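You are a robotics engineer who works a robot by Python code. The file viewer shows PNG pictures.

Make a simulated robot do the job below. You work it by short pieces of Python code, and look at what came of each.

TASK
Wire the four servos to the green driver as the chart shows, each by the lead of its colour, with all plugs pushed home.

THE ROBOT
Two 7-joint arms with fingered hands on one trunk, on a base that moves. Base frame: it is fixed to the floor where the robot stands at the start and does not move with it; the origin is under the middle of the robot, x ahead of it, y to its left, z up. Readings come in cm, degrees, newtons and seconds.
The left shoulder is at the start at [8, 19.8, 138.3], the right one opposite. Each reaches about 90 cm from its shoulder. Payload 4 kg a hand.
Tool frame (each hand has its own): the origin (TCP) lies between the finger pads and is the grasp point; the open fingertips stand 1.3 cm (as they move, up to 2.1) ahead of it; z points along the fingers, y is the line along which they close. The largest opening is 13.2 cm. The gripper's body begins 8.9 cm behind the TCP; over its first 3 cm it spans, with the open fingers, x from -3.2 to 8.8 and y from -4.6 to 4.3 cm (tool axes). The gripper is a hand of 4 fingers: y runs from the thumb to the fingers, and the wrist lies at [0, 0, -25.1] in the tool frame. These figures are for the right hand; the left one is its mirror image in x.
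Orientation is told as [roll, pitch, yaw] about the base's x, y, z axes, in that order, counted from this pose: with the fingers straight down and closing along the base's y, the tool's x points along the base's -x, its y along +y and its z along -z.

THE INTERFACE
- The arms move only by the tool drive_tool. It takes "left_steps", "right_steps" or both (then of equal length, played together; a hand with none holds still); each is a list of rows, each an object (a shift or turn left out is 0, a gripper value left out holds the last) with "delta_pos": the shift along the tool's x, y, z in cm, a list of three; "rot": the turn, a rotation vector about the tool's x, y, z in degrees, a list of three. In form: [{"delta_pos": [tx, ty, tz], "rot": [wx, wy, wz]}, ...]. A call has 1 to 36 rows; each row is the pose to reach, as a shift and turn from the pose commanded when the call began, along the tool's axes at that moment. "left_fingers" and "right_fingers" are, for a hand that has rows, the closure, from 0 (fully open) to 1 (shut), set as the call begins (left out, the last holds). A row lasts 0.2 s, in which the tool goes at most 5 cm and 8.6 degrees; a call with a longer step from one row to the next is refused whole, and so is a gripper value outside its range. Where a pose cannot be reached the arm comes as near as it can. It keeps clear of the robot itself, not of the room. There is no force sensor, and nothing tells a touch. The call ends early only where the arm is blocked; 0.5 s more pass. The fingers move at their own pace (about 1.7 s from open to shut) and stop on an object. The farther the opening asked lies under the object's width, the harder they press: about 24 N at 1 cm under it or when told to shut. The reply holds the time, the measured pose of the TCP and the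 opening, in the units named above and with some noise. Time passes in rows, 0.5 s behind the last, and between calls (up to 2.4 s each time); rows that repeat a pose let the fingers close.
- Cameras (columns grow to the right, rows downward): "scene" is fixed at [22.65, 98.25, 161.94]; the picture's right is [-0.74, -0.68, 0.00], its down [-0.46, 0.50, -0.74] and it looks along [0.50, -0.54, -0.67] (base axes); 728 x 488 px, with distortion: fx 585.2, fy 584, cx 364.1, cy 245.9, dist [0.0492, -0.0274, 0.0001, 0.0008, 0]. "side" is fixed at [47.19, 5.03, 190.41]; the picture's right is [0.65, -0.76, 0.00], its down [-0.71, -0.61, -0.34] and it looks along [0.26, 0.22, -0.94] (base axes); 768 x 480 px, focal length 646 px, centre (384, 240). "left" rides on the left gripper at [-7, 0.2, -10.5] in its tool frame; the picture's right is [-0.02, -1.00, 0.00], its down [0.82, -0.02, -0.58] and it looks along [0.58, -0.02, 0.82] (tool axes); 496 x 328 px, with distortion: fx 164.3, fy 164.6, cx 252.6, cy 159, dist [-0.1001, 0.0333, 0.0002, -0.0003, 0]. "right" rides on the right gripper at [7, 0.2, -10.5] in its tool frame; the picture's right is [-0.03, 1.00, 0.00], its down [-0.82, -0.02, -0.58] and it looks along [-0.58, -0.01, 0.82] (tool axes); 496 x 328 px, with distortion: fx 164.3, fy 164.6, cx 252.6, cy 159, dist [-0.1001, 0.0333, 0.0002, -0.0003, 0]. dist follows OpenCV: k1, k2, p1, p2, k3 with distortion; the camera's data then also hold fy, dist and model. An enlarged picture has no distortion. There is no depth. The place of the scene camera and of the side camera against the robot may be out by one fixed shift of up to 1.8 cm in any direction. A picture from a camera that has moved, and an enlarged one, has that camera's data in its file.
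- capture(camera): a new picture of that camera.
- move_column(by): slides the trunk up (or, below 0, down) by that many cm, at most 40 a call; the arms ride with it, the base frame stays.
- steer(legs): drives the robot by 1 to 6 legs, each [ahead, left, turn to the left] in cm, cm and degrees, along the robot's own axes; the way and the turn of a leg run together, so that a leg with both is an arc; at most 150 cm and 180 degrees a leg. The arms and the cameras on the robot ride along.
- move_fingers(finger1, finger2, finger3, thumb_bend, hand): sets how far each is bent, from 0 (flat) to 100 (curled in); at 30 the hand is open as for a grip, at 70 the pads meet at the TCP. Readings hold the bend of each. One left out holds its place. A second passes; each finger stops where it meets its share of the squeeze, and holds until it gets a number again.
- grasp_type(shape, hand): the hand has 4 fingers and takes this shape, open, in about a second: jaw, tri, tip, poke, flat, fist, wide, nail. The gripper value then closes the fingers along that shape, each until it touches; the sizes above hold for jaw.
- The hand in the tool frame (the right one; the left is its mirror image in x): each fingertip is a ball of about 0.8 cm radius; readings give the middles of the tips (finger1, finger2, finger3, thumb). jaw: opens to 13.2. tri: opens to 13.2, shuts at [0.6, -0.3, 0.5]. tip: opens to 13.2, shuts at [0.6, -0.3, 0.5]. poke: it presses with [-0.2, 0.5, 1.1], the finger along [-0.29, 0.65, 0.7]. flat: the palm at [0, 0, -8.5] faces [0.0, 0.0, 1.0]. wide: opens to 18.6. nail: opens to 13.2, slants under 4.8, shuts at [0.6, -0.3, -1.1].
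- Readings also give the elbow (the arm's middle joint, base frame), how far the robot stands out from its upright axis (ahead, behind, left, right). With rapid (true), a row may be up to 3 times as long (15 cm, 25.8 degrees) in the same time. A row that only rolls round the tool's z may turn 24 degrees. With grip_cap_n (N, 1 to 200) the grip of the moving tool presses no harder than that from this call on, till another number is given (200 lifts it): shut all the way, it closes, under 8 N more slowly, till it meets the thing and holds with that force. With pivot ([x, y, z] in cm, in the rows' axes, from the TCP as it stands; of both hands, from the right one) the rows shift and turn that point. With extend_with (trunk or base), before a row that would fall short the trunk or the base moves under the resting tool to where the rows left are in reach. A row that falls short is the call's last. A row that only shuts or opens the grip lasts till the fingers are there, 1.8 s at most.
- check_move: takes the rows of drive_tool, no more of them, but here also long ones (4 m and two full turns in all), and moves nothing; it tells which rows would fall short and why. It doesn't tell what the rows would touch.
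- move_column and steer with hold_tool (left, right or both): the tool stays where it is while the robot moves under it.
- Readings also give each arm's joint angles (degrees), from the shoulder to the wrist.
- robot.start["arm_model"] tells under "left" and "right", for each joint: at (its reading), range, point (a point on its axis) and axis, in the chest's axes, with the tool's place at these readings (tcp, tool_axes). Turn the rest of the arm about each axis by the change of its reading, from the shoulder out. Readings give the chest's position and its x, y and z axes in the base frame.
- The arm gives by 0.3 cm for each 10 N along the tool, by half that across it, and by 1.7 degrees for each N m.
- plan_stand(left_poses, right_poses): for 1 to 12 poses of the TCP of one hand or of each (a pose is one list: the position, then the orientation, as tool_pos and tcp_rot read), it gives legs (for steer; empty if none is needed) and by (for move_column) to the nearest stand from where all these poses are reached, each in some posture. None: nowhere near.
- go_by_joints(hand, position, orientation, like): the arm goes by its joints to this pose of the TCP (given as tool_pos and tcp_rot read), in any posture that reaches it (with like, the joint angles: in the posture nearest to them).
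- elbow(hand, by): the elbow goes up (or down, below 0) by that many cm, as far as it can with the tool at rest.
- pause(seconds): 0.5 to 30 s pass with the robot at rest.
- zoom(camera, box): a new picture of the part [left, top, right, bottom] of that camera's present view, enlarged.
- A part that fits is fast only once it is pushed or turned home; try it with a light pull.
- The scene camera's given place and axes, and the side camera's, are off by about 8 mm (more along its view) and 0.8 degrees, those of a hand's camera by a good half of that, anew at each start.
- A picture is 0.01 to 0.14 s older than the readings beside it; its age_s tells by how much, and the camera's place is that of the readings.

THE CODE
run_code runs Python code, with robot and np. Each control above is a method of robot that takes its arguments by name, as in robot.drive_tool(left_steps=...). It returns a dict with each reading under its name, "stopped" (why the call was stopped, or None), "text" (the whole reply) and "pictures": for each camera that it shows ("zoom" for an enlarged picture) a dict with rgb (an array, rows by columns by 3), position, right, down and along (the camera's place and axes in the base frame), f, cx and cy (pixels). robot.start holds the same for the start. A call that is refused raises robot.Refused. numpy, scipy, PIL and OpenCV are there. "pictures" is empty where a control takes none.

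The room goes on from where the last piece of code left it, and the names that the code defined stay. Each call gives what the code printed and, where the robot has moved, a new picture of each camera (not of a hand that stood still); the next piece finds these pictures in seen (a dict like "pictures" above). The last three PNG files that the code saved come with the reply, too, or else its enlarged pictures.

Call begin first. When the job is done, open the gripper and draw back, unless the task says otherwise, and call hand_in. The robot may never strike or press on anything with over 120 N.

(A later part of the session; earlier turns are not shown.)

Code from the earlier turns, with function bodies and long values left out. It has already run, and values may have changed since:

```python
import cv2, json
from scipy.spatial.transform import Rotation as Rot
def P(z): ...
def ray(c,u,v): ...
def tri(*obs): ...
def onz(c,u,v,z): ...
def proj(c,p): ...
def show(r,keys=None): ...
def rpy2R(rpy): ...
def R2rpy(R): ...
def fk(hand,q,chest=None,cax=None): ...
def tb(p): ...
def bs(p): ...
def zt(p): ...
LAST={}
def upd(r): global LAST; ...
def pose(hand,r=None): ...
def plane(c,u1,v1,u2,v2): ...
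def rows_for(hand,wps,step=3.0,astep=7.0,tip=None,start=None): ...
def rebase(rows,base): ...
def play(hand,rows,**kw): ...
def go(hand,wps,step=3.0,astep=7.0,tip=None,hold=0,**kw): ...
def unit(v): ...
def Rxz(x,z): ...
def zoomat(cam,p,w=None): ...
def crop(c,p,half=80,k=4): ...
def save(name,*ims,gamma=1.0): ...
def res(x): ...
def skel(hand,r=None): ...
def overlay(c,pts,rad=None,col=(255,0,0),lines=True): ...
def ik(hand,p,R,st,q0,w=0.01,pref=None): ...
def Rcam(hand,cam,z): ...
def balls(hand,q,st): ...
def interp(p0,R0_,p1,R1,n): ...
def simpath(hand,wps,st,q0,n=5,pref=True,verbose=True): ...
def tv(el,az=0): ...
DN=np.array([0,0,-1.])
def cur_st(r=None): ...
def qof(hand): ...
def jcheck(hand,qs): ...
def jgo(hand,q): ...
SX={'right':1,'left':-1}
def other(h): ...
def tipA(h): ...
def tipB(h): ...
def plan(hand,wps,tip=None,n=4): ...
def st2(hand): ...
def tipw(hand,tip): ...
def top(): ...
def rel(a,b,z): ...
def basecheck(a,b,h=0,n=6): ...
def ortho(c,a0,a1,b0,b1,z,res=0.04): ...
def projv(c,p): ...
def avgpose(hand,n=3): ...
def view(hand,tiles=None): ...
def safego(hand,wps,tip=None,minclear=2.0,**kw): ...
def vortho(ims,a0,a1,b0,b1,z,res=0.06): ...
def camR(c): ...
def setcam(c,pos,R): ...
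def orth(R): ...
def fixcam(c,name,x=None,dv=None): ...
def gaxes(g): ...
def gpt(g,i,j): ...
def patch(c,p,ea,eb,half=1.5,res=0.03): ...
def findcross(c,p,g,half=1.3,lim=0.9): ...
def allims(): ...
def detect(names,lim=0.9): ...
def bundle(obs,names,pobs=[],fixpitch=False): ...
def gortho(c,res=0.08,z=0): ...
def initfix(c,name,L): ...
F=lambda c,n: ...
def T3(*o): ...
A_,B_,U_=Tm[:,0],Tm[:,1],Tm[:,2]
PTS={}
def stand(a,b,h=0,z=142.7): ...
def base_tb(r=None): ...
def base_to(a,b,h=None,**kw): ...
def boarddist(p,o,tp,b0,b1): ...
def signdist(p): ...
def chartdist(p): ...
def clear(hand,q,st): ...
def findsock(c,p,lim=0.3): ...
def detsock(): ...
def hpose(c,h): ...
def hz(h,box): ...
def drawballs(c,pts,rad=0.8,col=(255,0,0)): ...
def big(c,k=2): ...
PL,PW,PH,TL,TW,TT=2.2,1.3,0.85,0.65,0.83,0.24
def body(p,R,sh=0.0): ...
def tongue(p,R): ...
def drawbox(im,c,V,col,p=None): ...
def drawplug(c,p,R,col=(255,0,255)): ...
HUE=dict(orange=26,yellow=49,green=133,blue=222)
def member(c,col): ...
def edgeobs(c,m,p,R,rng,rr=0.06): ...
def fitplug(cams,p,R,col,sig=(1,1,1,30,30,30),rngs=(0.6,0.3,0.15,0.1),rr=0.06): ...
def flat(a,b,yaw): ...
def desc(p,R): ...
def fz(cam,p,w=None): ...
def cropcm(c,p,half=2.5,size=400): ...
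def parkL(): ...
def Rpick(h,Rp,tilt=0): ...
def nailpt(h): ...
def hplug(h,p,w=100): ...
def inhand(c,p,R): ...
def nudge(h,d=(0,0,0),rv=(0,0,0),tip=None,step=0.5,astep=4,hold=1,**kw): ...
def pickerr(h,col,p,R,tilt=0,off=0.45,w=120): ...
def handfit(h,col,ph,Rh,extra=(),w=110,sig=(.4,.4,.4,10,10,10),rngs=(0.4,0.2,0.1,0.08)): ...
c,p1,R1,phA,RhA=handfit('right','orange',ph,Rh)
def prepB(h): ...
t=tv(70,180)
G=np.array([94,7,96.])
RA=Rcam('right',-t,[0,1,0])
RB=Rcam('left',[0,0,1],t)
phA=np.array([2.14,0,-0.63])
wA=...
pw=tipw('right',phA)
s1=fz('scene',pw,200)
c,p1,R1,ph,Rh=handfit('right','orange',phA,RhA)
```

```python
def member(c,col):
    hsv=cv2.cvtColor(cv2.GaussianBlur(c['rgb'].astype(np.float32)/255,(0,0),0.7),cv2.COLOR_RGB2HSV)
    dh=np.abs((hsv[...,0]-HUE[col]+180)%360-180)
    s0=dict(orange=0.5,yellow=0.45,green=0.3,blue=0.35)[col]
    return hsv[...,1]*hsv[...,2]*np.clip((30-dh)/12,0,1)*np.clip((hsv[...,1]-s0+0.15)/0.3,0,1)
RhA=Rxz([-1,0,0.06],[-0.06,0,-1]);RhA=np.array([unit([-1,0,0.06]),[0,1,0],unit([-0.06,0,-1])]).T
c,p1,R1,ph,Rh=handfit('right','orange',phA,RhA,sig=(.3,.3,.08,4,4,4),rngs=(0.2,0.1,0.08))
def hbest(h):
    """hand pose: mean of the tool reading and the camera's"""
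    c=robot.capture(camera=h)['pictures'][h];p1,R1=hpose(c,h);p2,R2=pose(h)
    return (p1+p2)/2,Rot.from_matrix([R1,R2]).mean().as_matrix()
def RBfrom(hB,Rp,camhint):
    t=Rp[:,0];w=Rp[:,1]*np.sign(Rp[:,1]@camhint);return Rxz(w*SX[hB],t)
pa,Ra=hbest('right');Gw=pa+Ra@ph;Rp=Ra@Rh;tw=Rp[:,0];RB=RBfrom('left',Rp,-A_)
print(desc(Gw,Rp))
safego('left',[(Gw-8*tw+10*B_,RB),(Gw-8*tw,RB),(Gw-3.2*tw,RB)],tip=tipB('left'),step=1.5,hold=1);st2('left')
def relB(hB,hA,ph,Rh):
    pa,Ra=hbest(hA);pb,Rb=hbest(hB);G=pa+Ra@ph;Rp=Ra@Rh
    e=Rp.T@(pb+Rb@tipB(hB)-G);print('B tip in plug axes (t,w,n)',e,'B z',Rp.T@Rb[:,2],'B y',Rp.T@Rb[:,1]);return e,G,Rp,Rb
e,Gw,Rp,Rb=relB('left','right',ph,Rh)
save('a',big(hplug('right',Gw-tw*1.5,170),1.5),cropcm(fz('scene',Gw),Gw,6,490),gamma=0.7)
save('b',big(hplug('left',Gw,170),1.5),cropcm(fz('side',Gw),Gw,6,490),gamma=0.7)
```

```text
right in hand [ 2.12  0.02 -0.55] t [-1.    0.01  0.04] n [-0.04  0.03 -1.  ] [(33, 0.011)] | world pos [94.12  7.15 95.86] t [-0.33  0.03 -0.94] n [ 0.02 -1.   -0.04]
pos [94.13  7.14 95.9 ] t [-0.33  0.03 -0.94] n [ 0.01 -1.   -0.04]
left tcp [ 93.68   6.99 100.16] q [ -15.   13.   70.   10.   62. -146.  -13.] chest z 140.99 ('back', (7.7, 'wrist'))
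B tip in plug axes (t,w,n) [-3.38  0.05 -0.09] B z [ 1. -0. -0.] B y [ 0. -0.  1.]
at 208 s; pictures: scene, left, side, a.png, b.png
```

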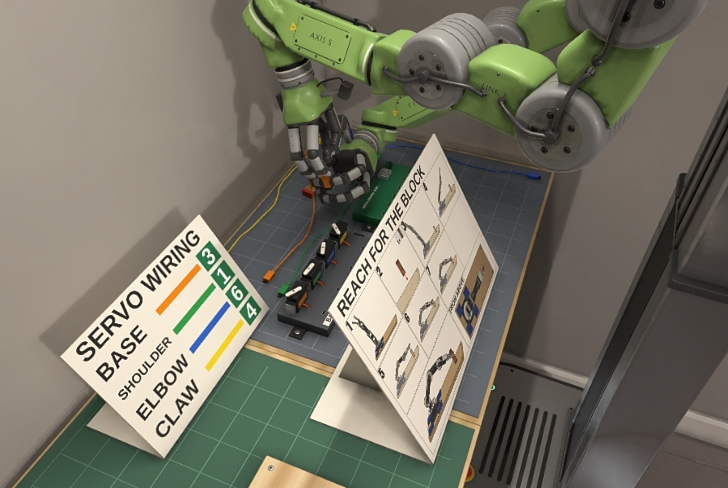

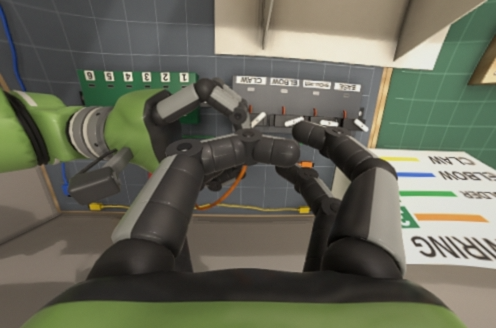

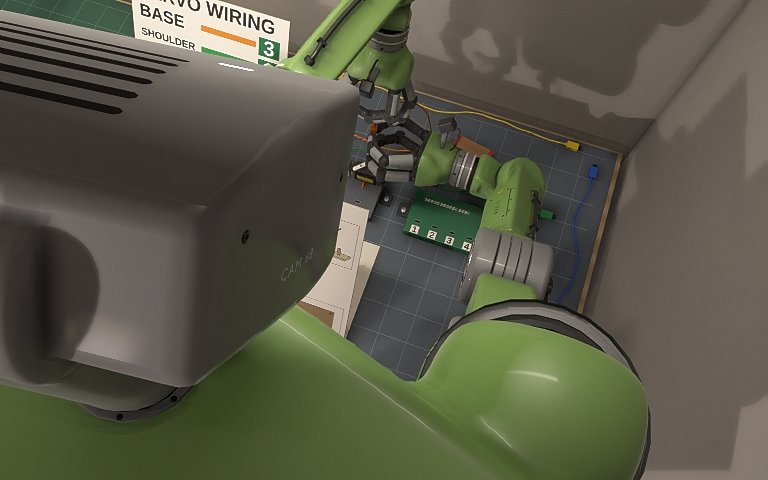

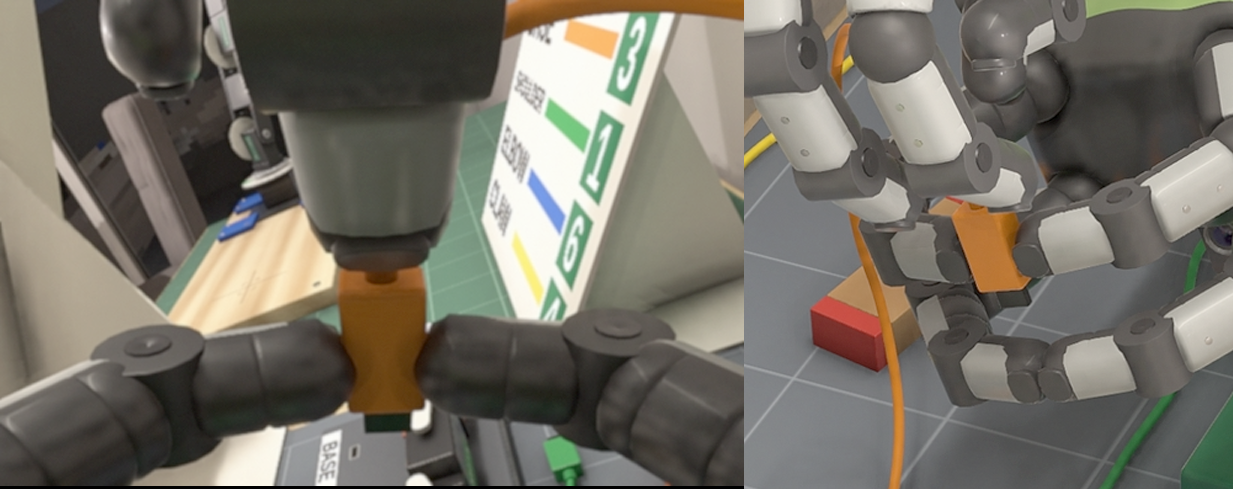

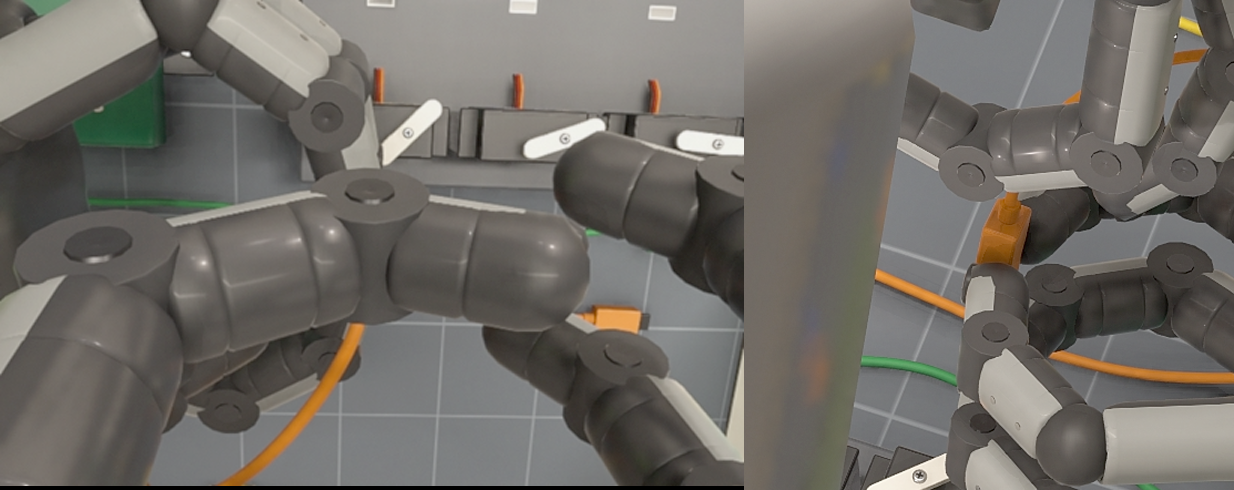

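```python
nudge('left',Rp@(np.array([-0.62,0,0.05])-e),step=0.5)
e,Gw,Rp,Rb=relB('left','right',ph,Rh)
if np.abs(e-[-0.62,0,0.05]).max()>0.13:
    nudge('left',Rp@(np.array([-0.62,0,0.05])-e)*0.8,step=0.5);e,Gw,Rp,Rb=relB('left','right',ph,Rh)
r=upd(robot.move_fingers(finger2=64,finger3=64,hand='left'));print(r['left_fingertips'])
save('a',big(hplug('right',Gw-tw*0.5,130),1.5),cropcm(fz('scene',Gw),Gw,3.5,490),cropcm(fz('side',Gw),Gw,3.5,490),gamma=0.7)
```

```text
B tip in plug axes (t,w,n) [-0.51 -0.06  0.26] B z [ 1. -0. -0.] B y [ 0. -0.  1.]
B tip in plug axes (t,w,n) [-0.74  0.13  0.05] B z [ 1. -0.  0.] B y [-0. -0.  1.]
[[-1.8, -2.05, -2.88], [1.87, 1.76, 0.38], [1.86, -1.76, 0.54], [-1.85, -3.81, 0.01]]
at 211 s; pictures: scene, left, side, a.png
```

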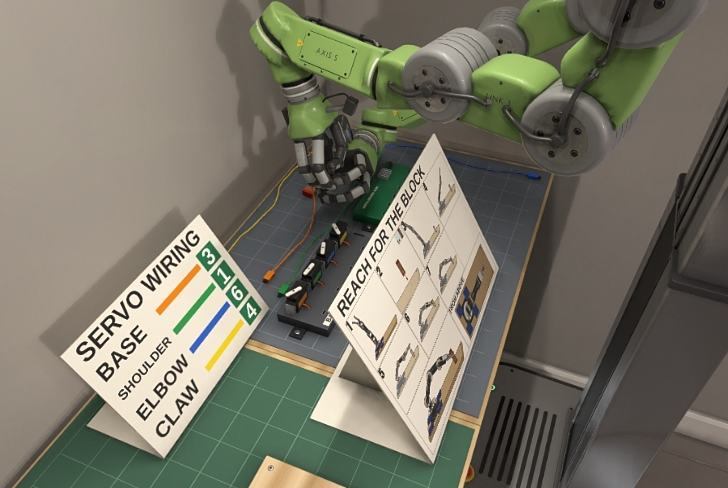

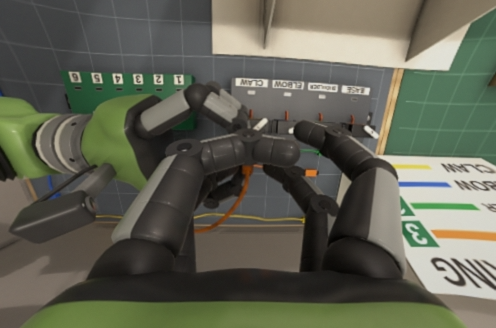

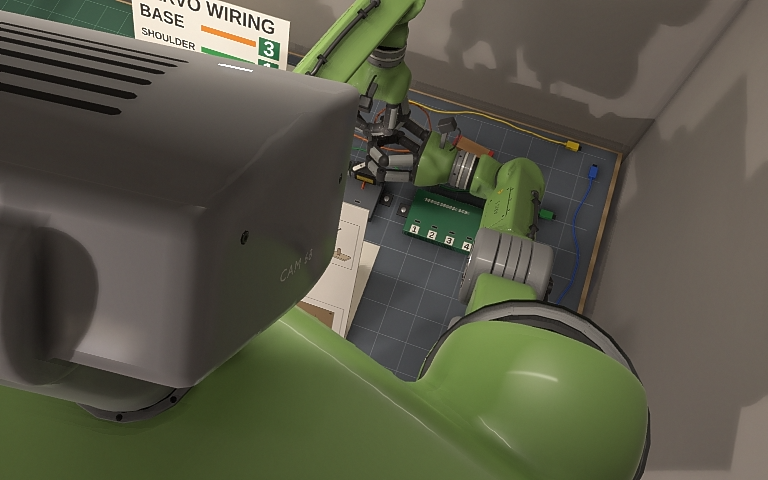

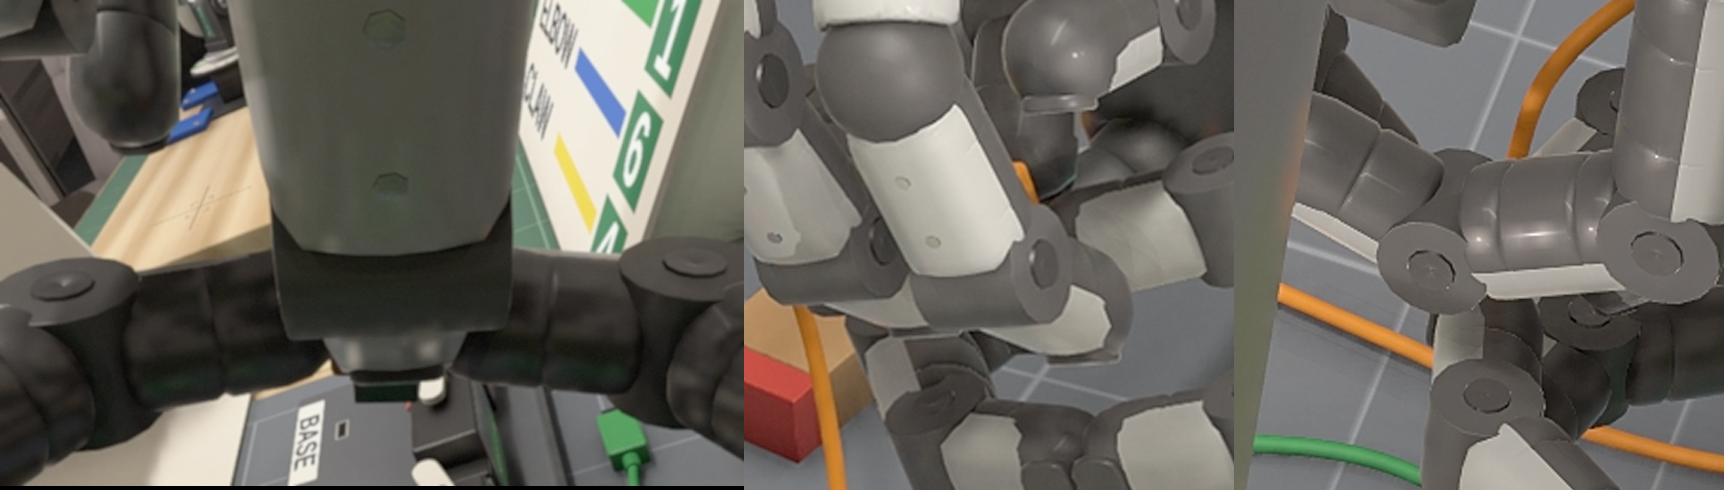

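```python
nudge('left',Rp@np.array([0.05,-0.07,0]),step=0.5)
e,Gw,Rp,Rb=relB('left','right',ph,Rh)
r=upd(robot.move_fingers(finger2=73,finger3=73,hand='left'));print(r['left_fingertips'],r['left_bend'],r['right_fingertips'])
r=upd(robot.pause(seconds=0.7));print(r['left_fingertips'],r['left_bend'],r['right_fingertips'])
save('a',big(hplug('right',Gw-tw*0.5,130),1.5),cropcm(fz('scene',Gw),Gw,3.5,490),gamma=0.7)
```

```text
B tip in plug axes (t,w,n) [-0.52  0.01  0.08] B z [ 1. -0.  0.] B y [-0. -0.  1.]
[[-1.8, -2.05, -2.88], [1.82, 1.14, 0.53], [1.79, -1.05, 0.53], [-1.81, -3.78, 0.15]] [92.0, 69.0, 69.0, 41.0] [[1.82, 1.21, -1.08], [-1.81, 0.64, -1.08], [-1.81, -0.58, -1.07], [1.78, -1.29, -0.99]]
[[-1.8, -2.05, -2.88], [1.82, 1.14, 0.53], [1.79, -1.05, 0.53], [-1.82, -3.86, 0.2]] [92.0, 69.0, 69.0, 40.0] [[1.82, 1.21, -1.08], [-1.81, 0.64, -1.08], [-1.81, -0.58, -1.07], [1.78, -1.29, -0.99]]
at 214 s; pictures: scene, side, a.png
```

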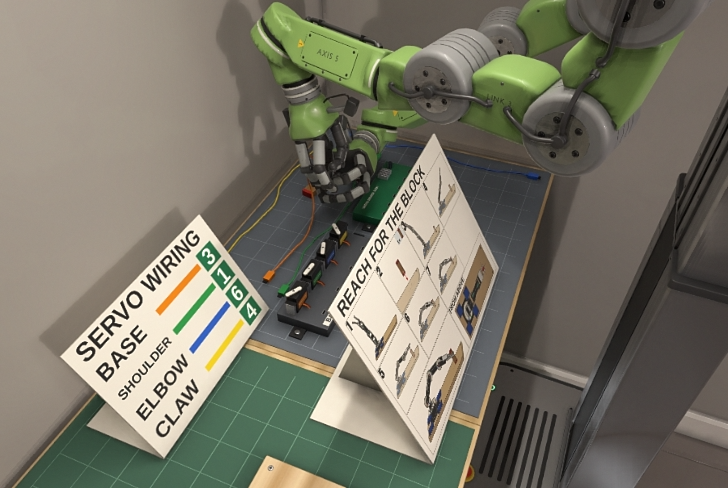

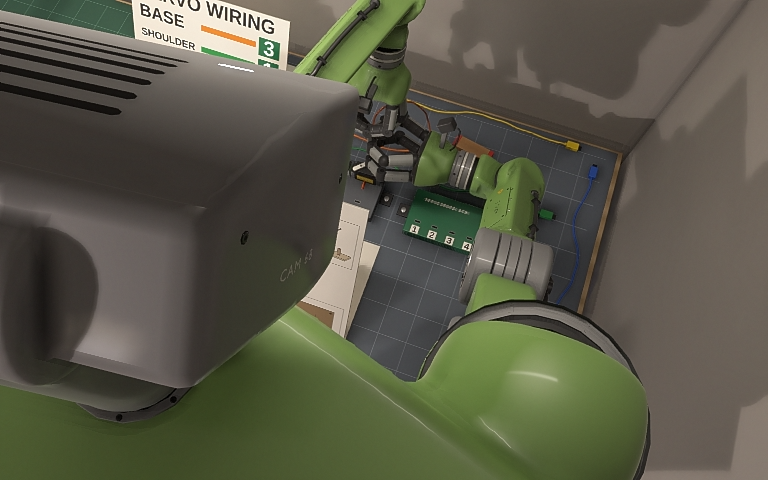

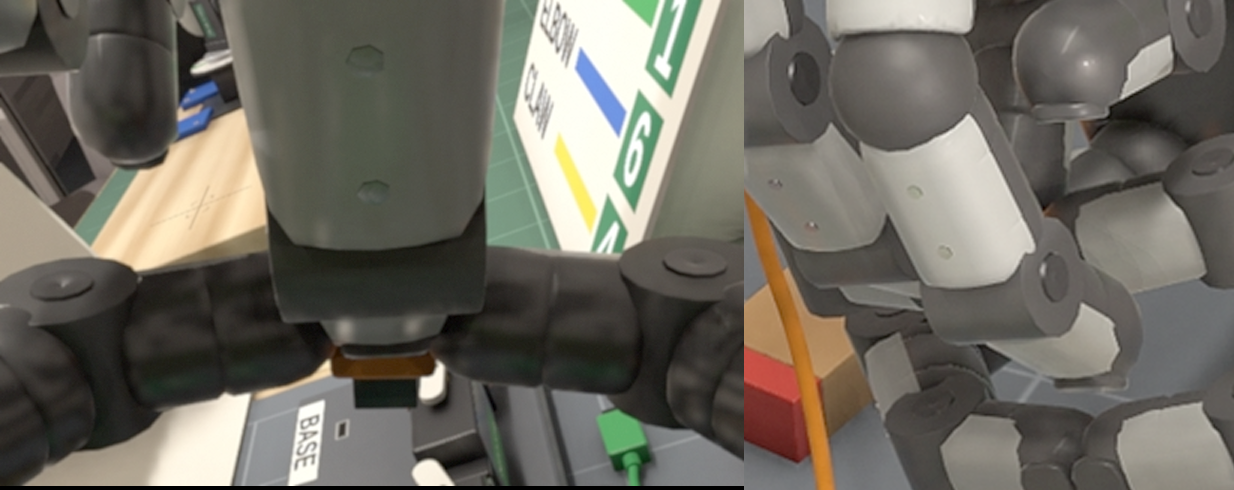

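```python
r=upd(robot.drive_tool(right_steps=[{}],right_fingers=0.72));r=upd(robot.pause(seconds=0.5));print(r['left_fingertips'],r['right_fingertips'])
ca=big(hplug('right',Gw-tw*0.5,130),1.5)
nudge('left',-tw*4.5,step=1.0)
pw=tipw('left',tipB('left')+[0,0,0.55])
cb=hplug('right',pw,110)
save('a',ca,big(cb,1.5),cropcm(fz('scene',pw),pw,3.5,490),gamma=0.7)
```

```text
[[-1.8, -2.05, -2.88], [1.82, 1.14, 0.53], [1.79, -1.05, 0.53], [-1.82, -3.86, 0.2]] [[1.8, 2.56, -1.06], [-1.76, 2.66, -1.11], [-1.8, -2.61, -1.16], [1.79, -2.59, -1.11]]
at 217 s; pictures: scene, right, left, side, a.png
```

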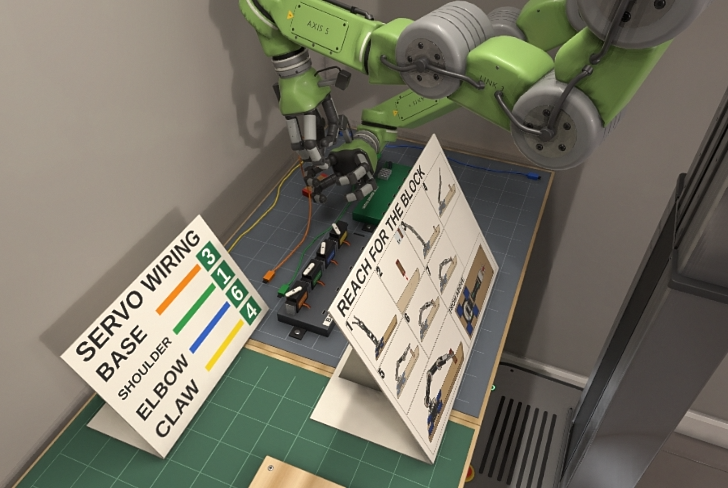

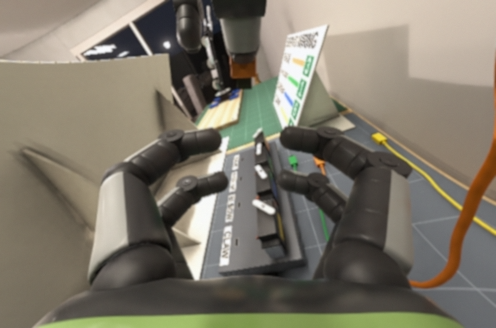

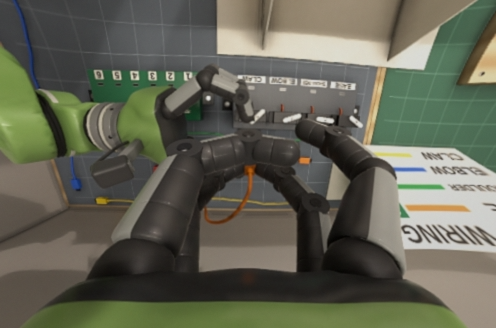

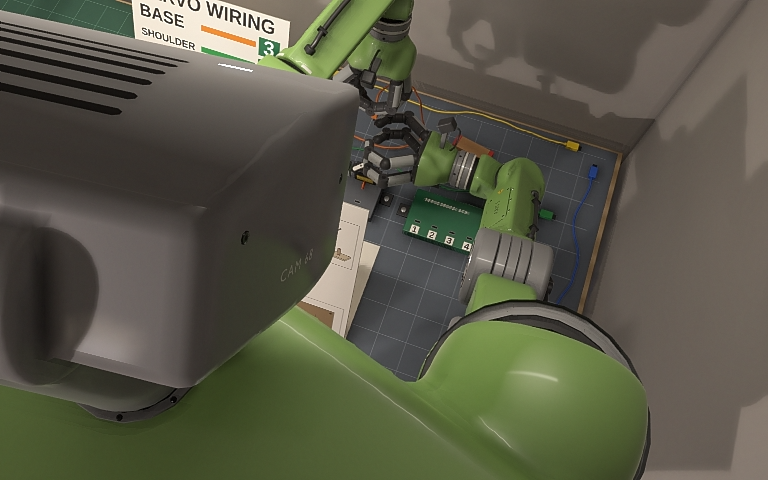

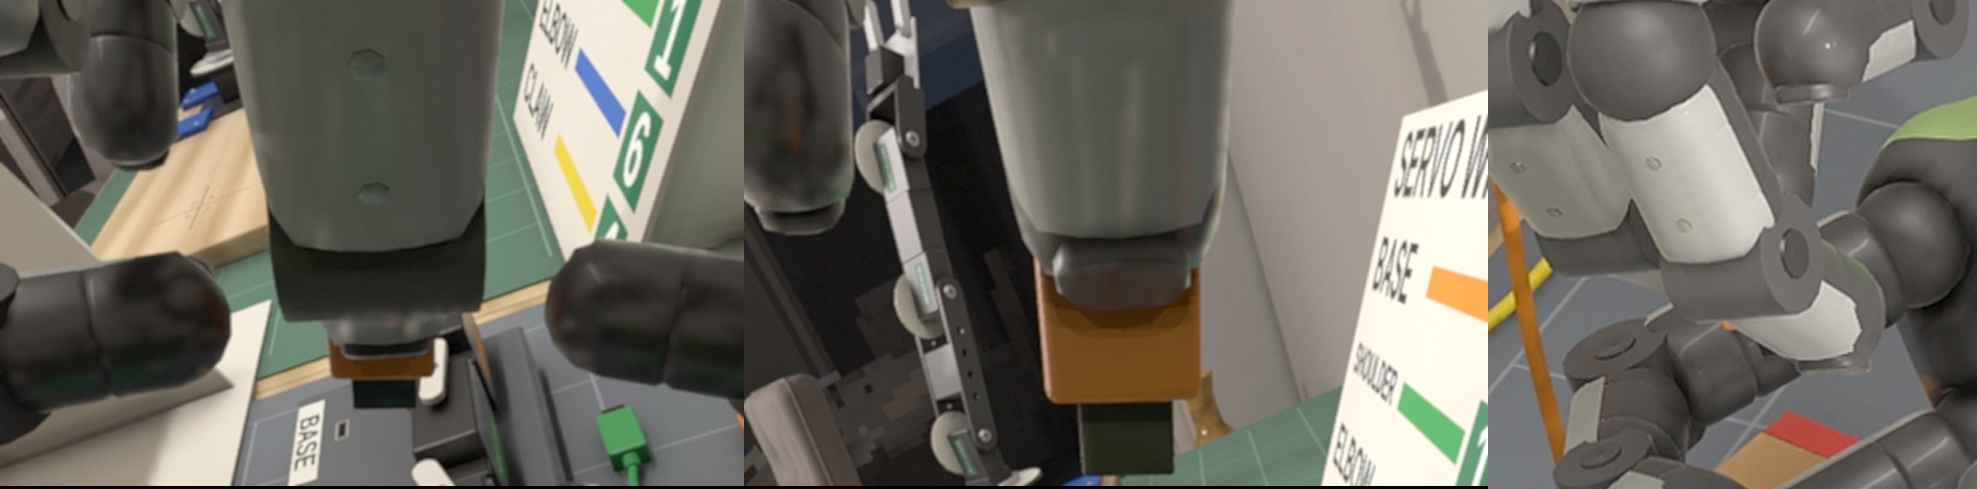

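```python
r=upd(robot.move_fingers(finger1=68,thumb_bend=60,hand='left'));r=upd(robot.pause(seconds=0.6))
r=upd(robot.move_fingers(thumb_bend=68,hand='left'));print(r['left_fingertips'])
def RhB0(h): return np.array([[0,0,1],[1,0,0],[0,1,0.]]).T   # t=z, w=x, n=y
phB=tipB('left')+[0,0.04,0.52];RhB=RhB0('left')
pw=tipw('left',phB)
cA=hplug('right',pw+0.5*tw,90);cB=hplug('left',pw+0.5*tw,90)
hp,HR=cB['hp']
save('a',drawplug(big(cA,1.5),hp+HR@phB,HR@RhB),drawplug(big(cB,1.5),hp+HR@phB,HR@RhB),gamma=0.7)
def Rins(h,side,lean=0): return Rcam(h,[0,side,0],[np.sin(np.radians(lean)),0,-np.cos(np.radians(lean))])
for a in (43.6,38,33):
    p_=PTS['sA']+[0,0,1.65];R_=Rins('left',1,3)
    q,e_=ik('left',p_-R_@tipB('left'),R_,stand(a,1,-2),[0,0,70,10,25,-90,-150],pref=True);print(a,q.round(0),clear('left',q,stand(a,1,-2)))
```

```text
[[-1.75, 0.51, 0.08], [1.82, 1.14, 0.53], [1.79, -1.05, 0.53], [-1.77, -1.11, 0.53]]
43.6 [  13.  -35.   95.   10.   23.  -79. -168.] {'sign': (1.6, 'arm4'), 'chart': (8.1, 'knuckle'), 'back': (22.5, 'knuckle'), 'right': (49.6, 'arm1')}
38 [  11.  -16.   84.    2.   23.  -79. -167.] {'sign': (1.5, 'arm4'), 'chart': (8.1, 'knuckle'), 'back': (22.5, 'knuckle'), 'right': (50.6, 'arm1')}
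33 [  10.   -0.   69.    2.   23.  -80. -165.] {'sign': (1.4, 'arm4'), 'chart': (8.1, 'knuckle'), 'back': (22.5, 'knuckle'), 'right': (51.4, 'arm1')}
at 220 s; pictures: scene, left, side, a.png
```

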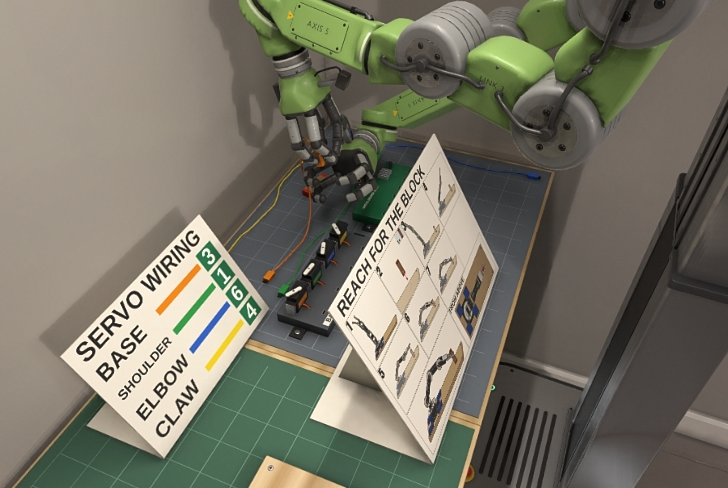

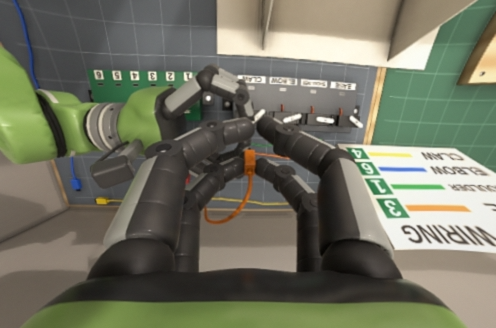

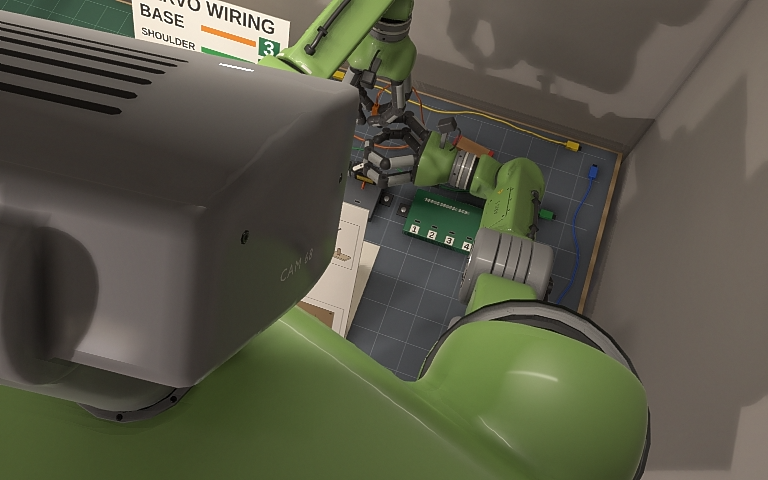

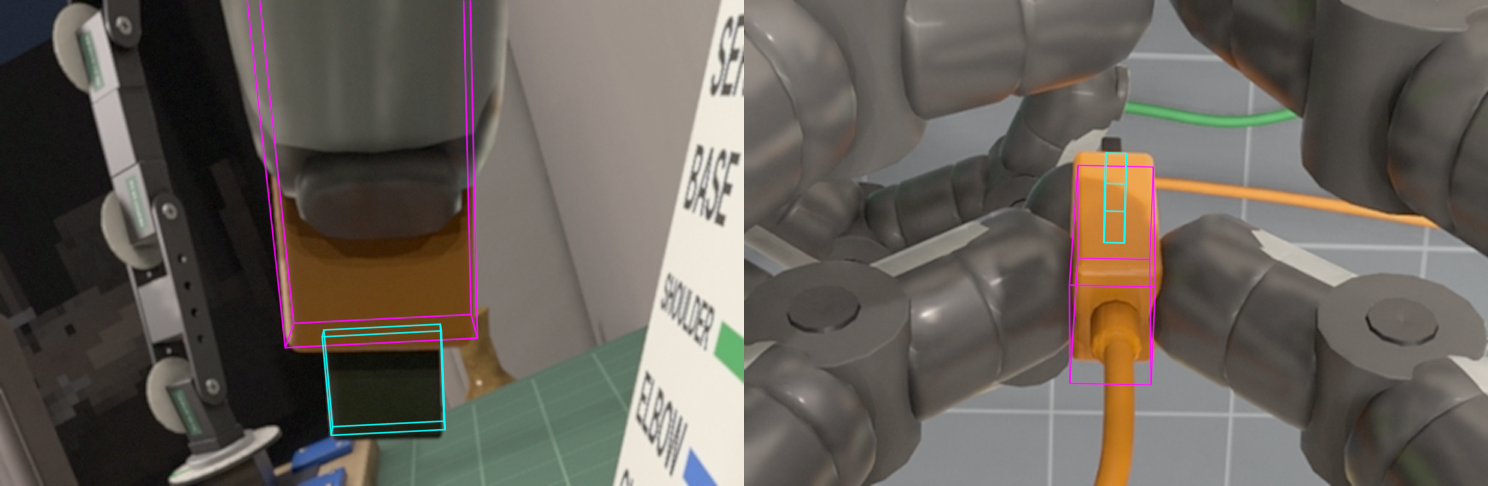

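```python
def seat(hB,col,cA,cB,phB,RhB):
    hp,HR=cB['hp'];Rb=Rot.from_matrix([HR,pose(hB)[1]]).mean().as_matrix()
    pa_,Ra_,i1=fitplug([cA],hp+HR@phB,HR@RhB,col,sig=(.3,.3,.1,1,1,8),rngs=(0.3,0.15,0.08))
    rv=Rot.from_matrix((Rb@RhB).T@Ra_).as_rotvec(degrees=True)
    Rh=RhB@Rot.from_rotvec([0,0,rv[2]],degrees=True).as_matrix();za=(HR.T@(pa_-hp))
    p0=phB.copy();p0[2]=za[2]
    pb_,Rb_,i2=fitplug([cB],hp+HR@p0,HR@Rh,col,sig=(.1,.3,.3,3,3,0.05),rngs=(0.3,0.15,0.08))
    ph,Rh=inhand(cB,pb_,Rb_)
    print('from A',za,rv,i1,'| from B',ph,Rot.from_matrix(RhB0(hB).T@Rh).as_rotvec(degrees=True),i2)
    return ph,Rh,drawplug(big(cA,1.5),pa_,Ra_),drawplug(big(cB,1.5),pb_,Rb_)
phB,RhB,i1,i2=seat('left','orange',cA,cB,phB,RhB)
save('a',i1,i2,gamma=0.7)
```

```text
from A [ 1.8  -0.18  1.19] [ 0.08  0.05 -0.18] [(20, 0.008)] | from B [1.66 0.04 1.2 ] [ 1.71 -2.12 -0.18] [(31, 0.013)]
at 220 s; pictures: a.png
```

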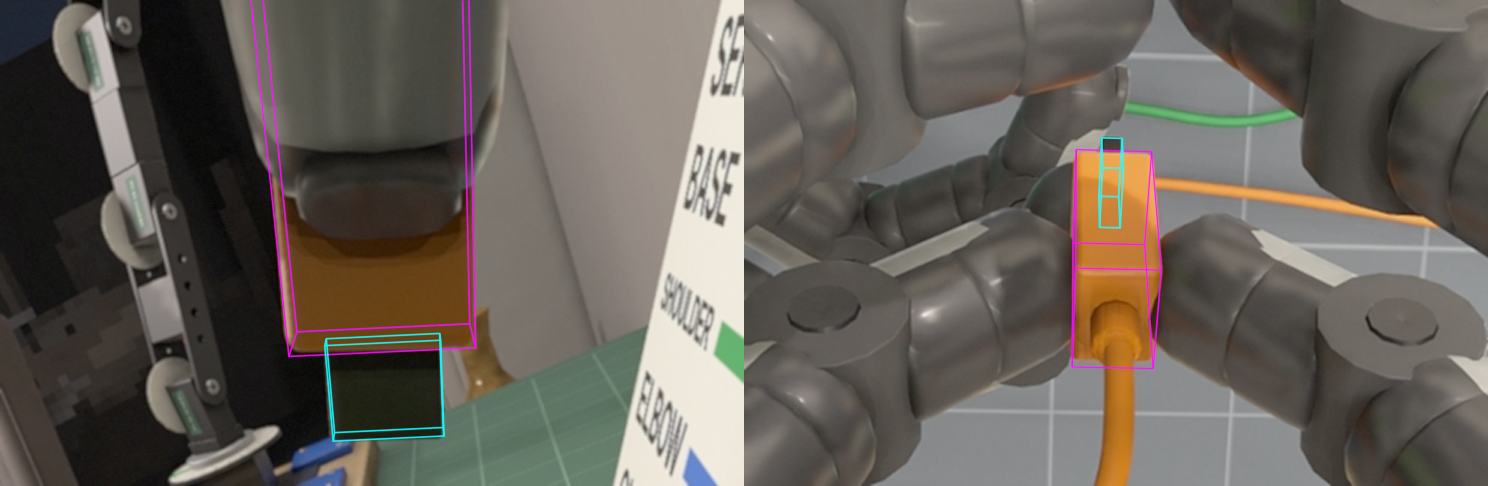

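```python
phB=np.array([1.68,0.03,1.17]);RhB=RhB0('left')@Rot.from_rotvec([0.5,-1,0.3],degrees=True).as_matrix()
def top(**kw):
    u=LAST['trunk travel left (down, up)'][1]
    if u>0.3: upd(robot.move_column(by=float(u-0.05),**kw))
    print('chest',LAST['chest position'][2])
pa,Ra=pose('right')
safego('right',[(pa-9*B_,None),(bs([86,-6,95]),Rcam('right',[0,0,1],[0,1,-0.25]))],step=2);st2('right')
top(hold_tool='both');base_to(39,8,hold_tool='both');st2('left');st2('right')
def tongB(ph,Rh): return ph+Rh[:,0]*(PL/2+TL)
def Rsock(side,Rh,h):
    """hand attitude that stands the plug upright in a socket, camera toward side*b"""
    w=B_*side*SX[h];Rp=np.array([-U_,w,np.cross(-U_,w)]).T;return Rp@Rh.T
RI=Rsock(1,RhB,'left');tg=tongB(phB,RhB)
safego('left',[(bs([91,15,97]),Rcam('left',[-1,1,0],DN)),(PTS['sA']+bs([0,-2,11]),RI),(PTS['sA']+[0,0,5],RI)],tip=tg,step=2,astep=6,hold=1,minclear=1.0);st2('left')
```

```text
Traceback (most recent call last):
  File "code50", line 8, in <module>
    safego('right',[(pa-9*B_,None),(bs([86,-6,95]),Rcam('right',[0,0,1],[0,1,-0.25]))],step=2);st2('right')
    ~~~~~~^^^^^^^^^^^^^^^^^^^^^^^^^^^^^^^^^^^^^^^^^^^^^^^^^^^^^^^^^^^^^^^^^^^^^^^^^^^^^^^^^^^^
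  File "code28", line 25, in safego
    raise RuntimeError('path not ok: err %.2f clear %s q %s'%(em,cm,q.round(0)))
RuntimeError: path not ok: err 0.00 clear ('right', (1.1, 'wrist')) q [  16.  -14.   46.   42.  118. -130.   27.]
at 220 s; pictures: none, as the robot has not moved
```

```python
pa,Ra=pose('right')
safego('right',[(pa-6*B_,None),(bs([87,0,95]),Rcam('right',[0,0,1],[0,1,-0.35]))],step=2);st2('right')
top(hold_tool='both');base_to(39,8,hold_tool='both');st2('left');st2('right')
def tongB(ph,Rh): return ph+Rh[:,0]*(PL/2+TL)
def Rsock(side,Rh,h):
    """hand attitude that stands the plug upright in a socket, camera toward side*b"""
    w=B_*side*SX[h];Rp=np.array([-U_,w,np.cross(-U_,w)]).T;return Rp@Rh.T
RI=Rsock(1,RhB,'left');tg=tongB(phB,RhB)
safego('left',[(bs([91,15,97]),Rcam('left',[-1,1,0],DN)),(PTS['sA']+bs([0,-2,11]),RI),(PTS['sA']+[0,0,5],RI)],tip=tg,step=2,astep=6,hold=1,minclear=1.0);st2('left')
```

```text
right tcp [86.88  0.32 95.14] q [   6.  -22.   64.   32.  106. -111.   19.] chest z 140.97 ('right', (8.1, 'wrist'))
chest 142.29
base [39.26  8.13 -1.98]
left tcp [ 94.08   6.62 101.71] q [ -20.   41.   40.    7.   55. -135.  -16.] chest z 142.35 ('back', (7.2, 'wrist'))
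right tcp [86.84  0.4  95.31] q [  14.   -3.   54.   18.  107. -120.   16.] chest z 142.35 ('right', (7.8, 'wrist'))
left tcp [86.8  26.61 90.64] q [  -0.  -12.   41.   73.   44. -126. -133.] chest z 142.03 ('sign', (2.4, 'arm4'))
at 230 s; pictures: scene, right, left, side
```

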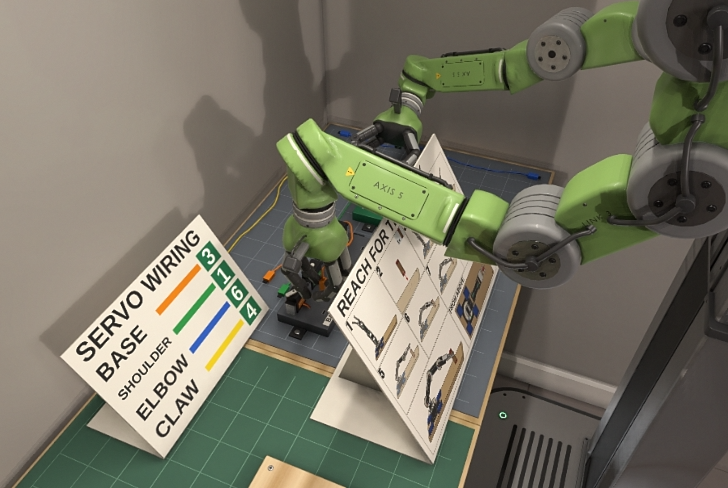

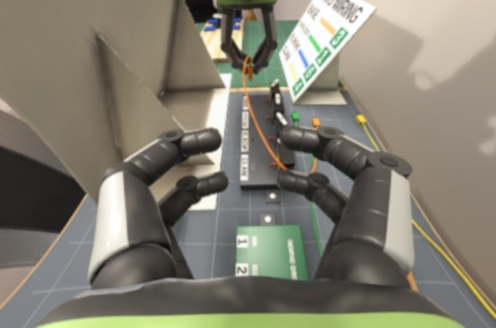

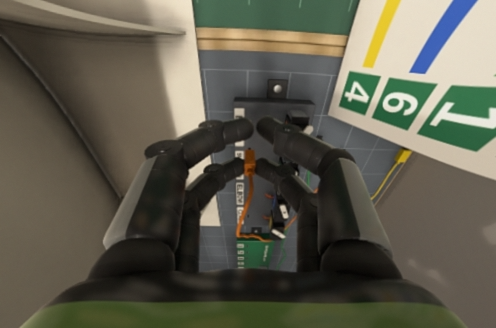

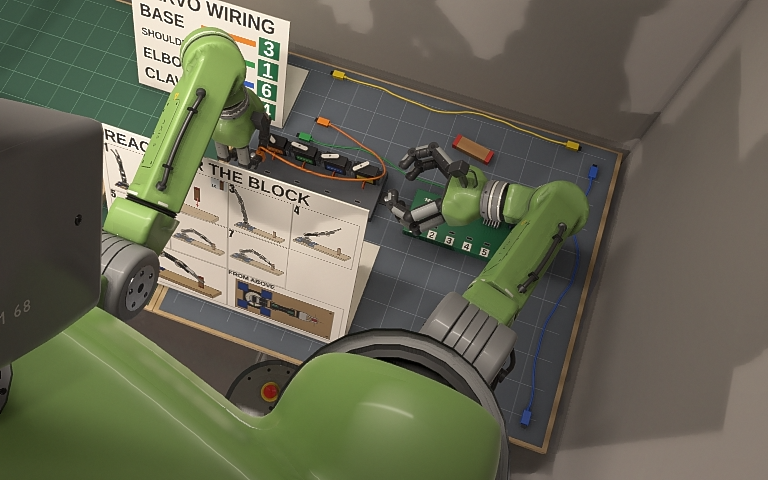

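```python
r=upd(robot.elbow(hand='left',by=14));st2('left');print(r['left_elbow'])
safego('right',[(bs([85,9,92]),Rcam('right',[-0.35,0,1],[0.1,1,-0.35]))],step=2);st2('right')
nudge('left',[0,0,-2.0],step=0.7);st2('left')
S=PTS['sA']
cB=hplug('left',S+[0,0,1.5],90);cA=hplug('right',S+[0,0,1.5],83)
hp,HR=cB['hp']
save('a',drawplug(big(cA,1.5),hp+HR@phB,HR@RhB),drawplug(big(cB,1.5),hp+HR@phB,HR@RhB),gamma=0.7)
```

```text
left tcp [86.72 26.67 90.46] q [  -0.  -28.   89.   20.   29.  -97. -148.] chest z 143.27 ('sign', (5.1, 'flange'))
[42.97, 45.57, 123.55]
right tcp [84.84  8.93 92.12] q [  3. -12.  46.  35. 103. -99. -10.] chest z 143.37 ('sign', (3.9, 'cam'))
left tcp [86.74 26.55 88.27] q [  -0.  -26.   84.   23.   28.  -96. -149.] chest z 142.97 ('sign', (4.0, 'arm4'))
at 235 s; pictures: scene, right, left, side, a.png
```

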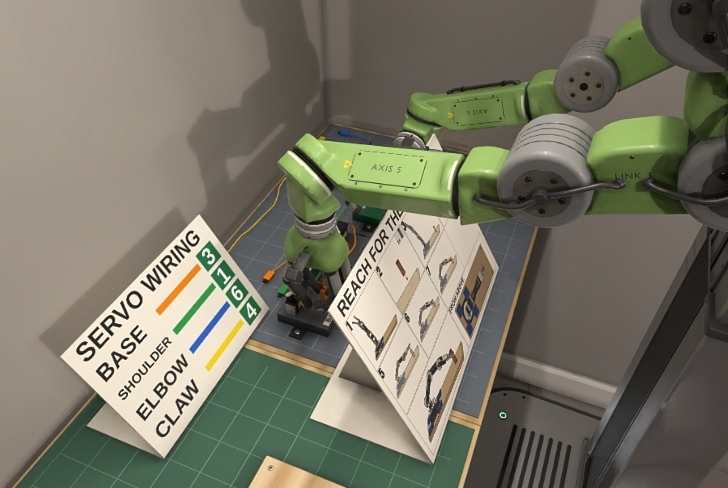

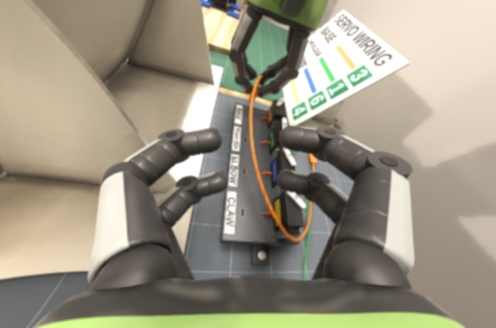

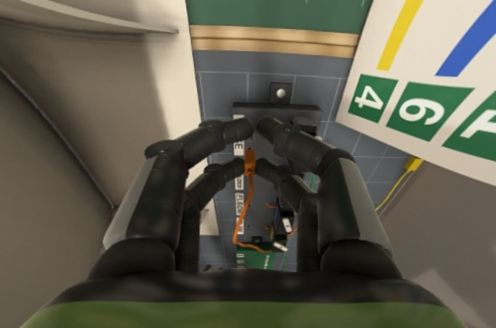

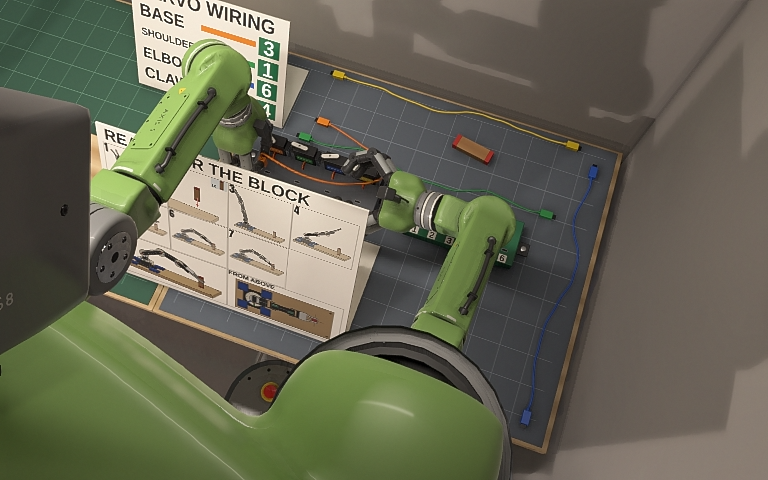

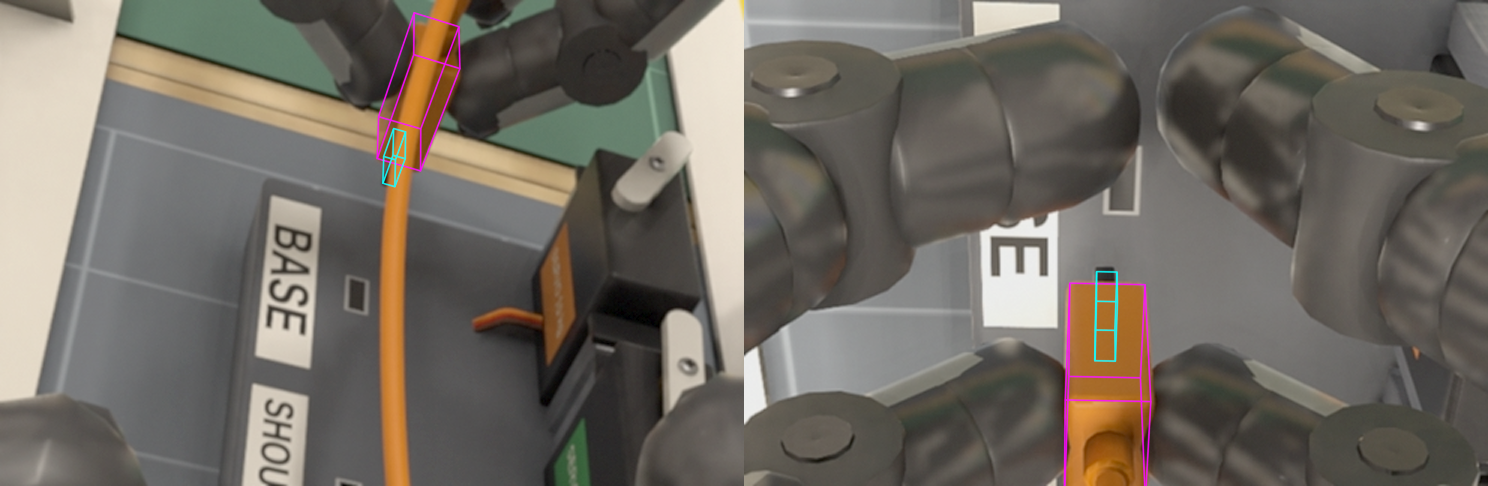

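```python
r=upd(robot.move_fingers(finger1=58,hand='left'));print(r['left_fingertips'])
def lockon(c,S,lim=0.4):
    """shift the camera so that the known socket falls on its picture"""
    q=findsock(c,S,lim)
    if q is None: return c,None
    d=q-S;los=unit(S-c['position']);d=d-los*(d@los)
    c2=dict(c);c2['position']=c['position']-d
    if 'hp' in c: c2['hp']=(c['hp'][0]-d,c['hp'][1])
    return c2,d
def tipnow(h,tg): 
    p,R=hbest(h);return p+R@tg,R
pt,R=tipnow('left',tg);print(tb(pt-S))
nudge('left',S+[0,0,0.9]-pt,Rot.from_matrix(RI@R.T).as_rotvec(degrees=True),tg,step=0.5);st2('left')
def look(hB,S,ph,Rh,save_=True):
    hA=other(hB);cB=hplug(hB,S+[0,0,1.0],83);cA=hplug(hA,S+[0,0,1.0],83)
    cB,dB=lockon(cB,S);cA,dA=lockon(cA,S);hp,HR=cB['hp'];p,R=hp+HR@ph,HR@Rh
    pt=p+R[:,0]*(PL/2+TL);p2,R2=pose(hB)
    print('lock B',None if dB is None else tb(dB),'A',None if dA is None else tb(dA),'tongue-socket',tb(pt-S),'by reading',tb(p2+R2@tongB(ph,Rh)-S),'t',tb(R[:,0]),'w',tb(R[:,1]))
    if save_:
        a,b=cropcm(cA,S+[0,0,1.0],2.2,600),cropcm(cB,S+[0,0,0.8],1.8,600)
        save('a',drawplug(a,p,R),drawplug(b,p,R),gamma=0.6);save('b',a,b,gamma=0.6)
    return cA,cB,p,R
cA,cB,p,R=look('left',S,phB,RhB)
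```

```text
[[-1.78, 2.88, 0.49], [1.73, 1.03, 0.46], [1.79, -1.05, 0.53], [-1.81, -1.14, 0.6]]
[-0.18  0.08  3.05]
left tcp [86.79 26.61 86.22] q [  -0.  -22.   79.   22.   27.  -92. -150.] chest z 142.97 ('sign', (2.3, 'arm4'))
lock B None A [-0.01  0.03  0.03] tongue-socket [0.08 0.03 1.  ] by reading [-0.05  0.13  0.94] t [-0.  0. -1.] w [ 0. -1. -0.]
at 238 s; pictures: scene, left, side, a.png, b.png
```

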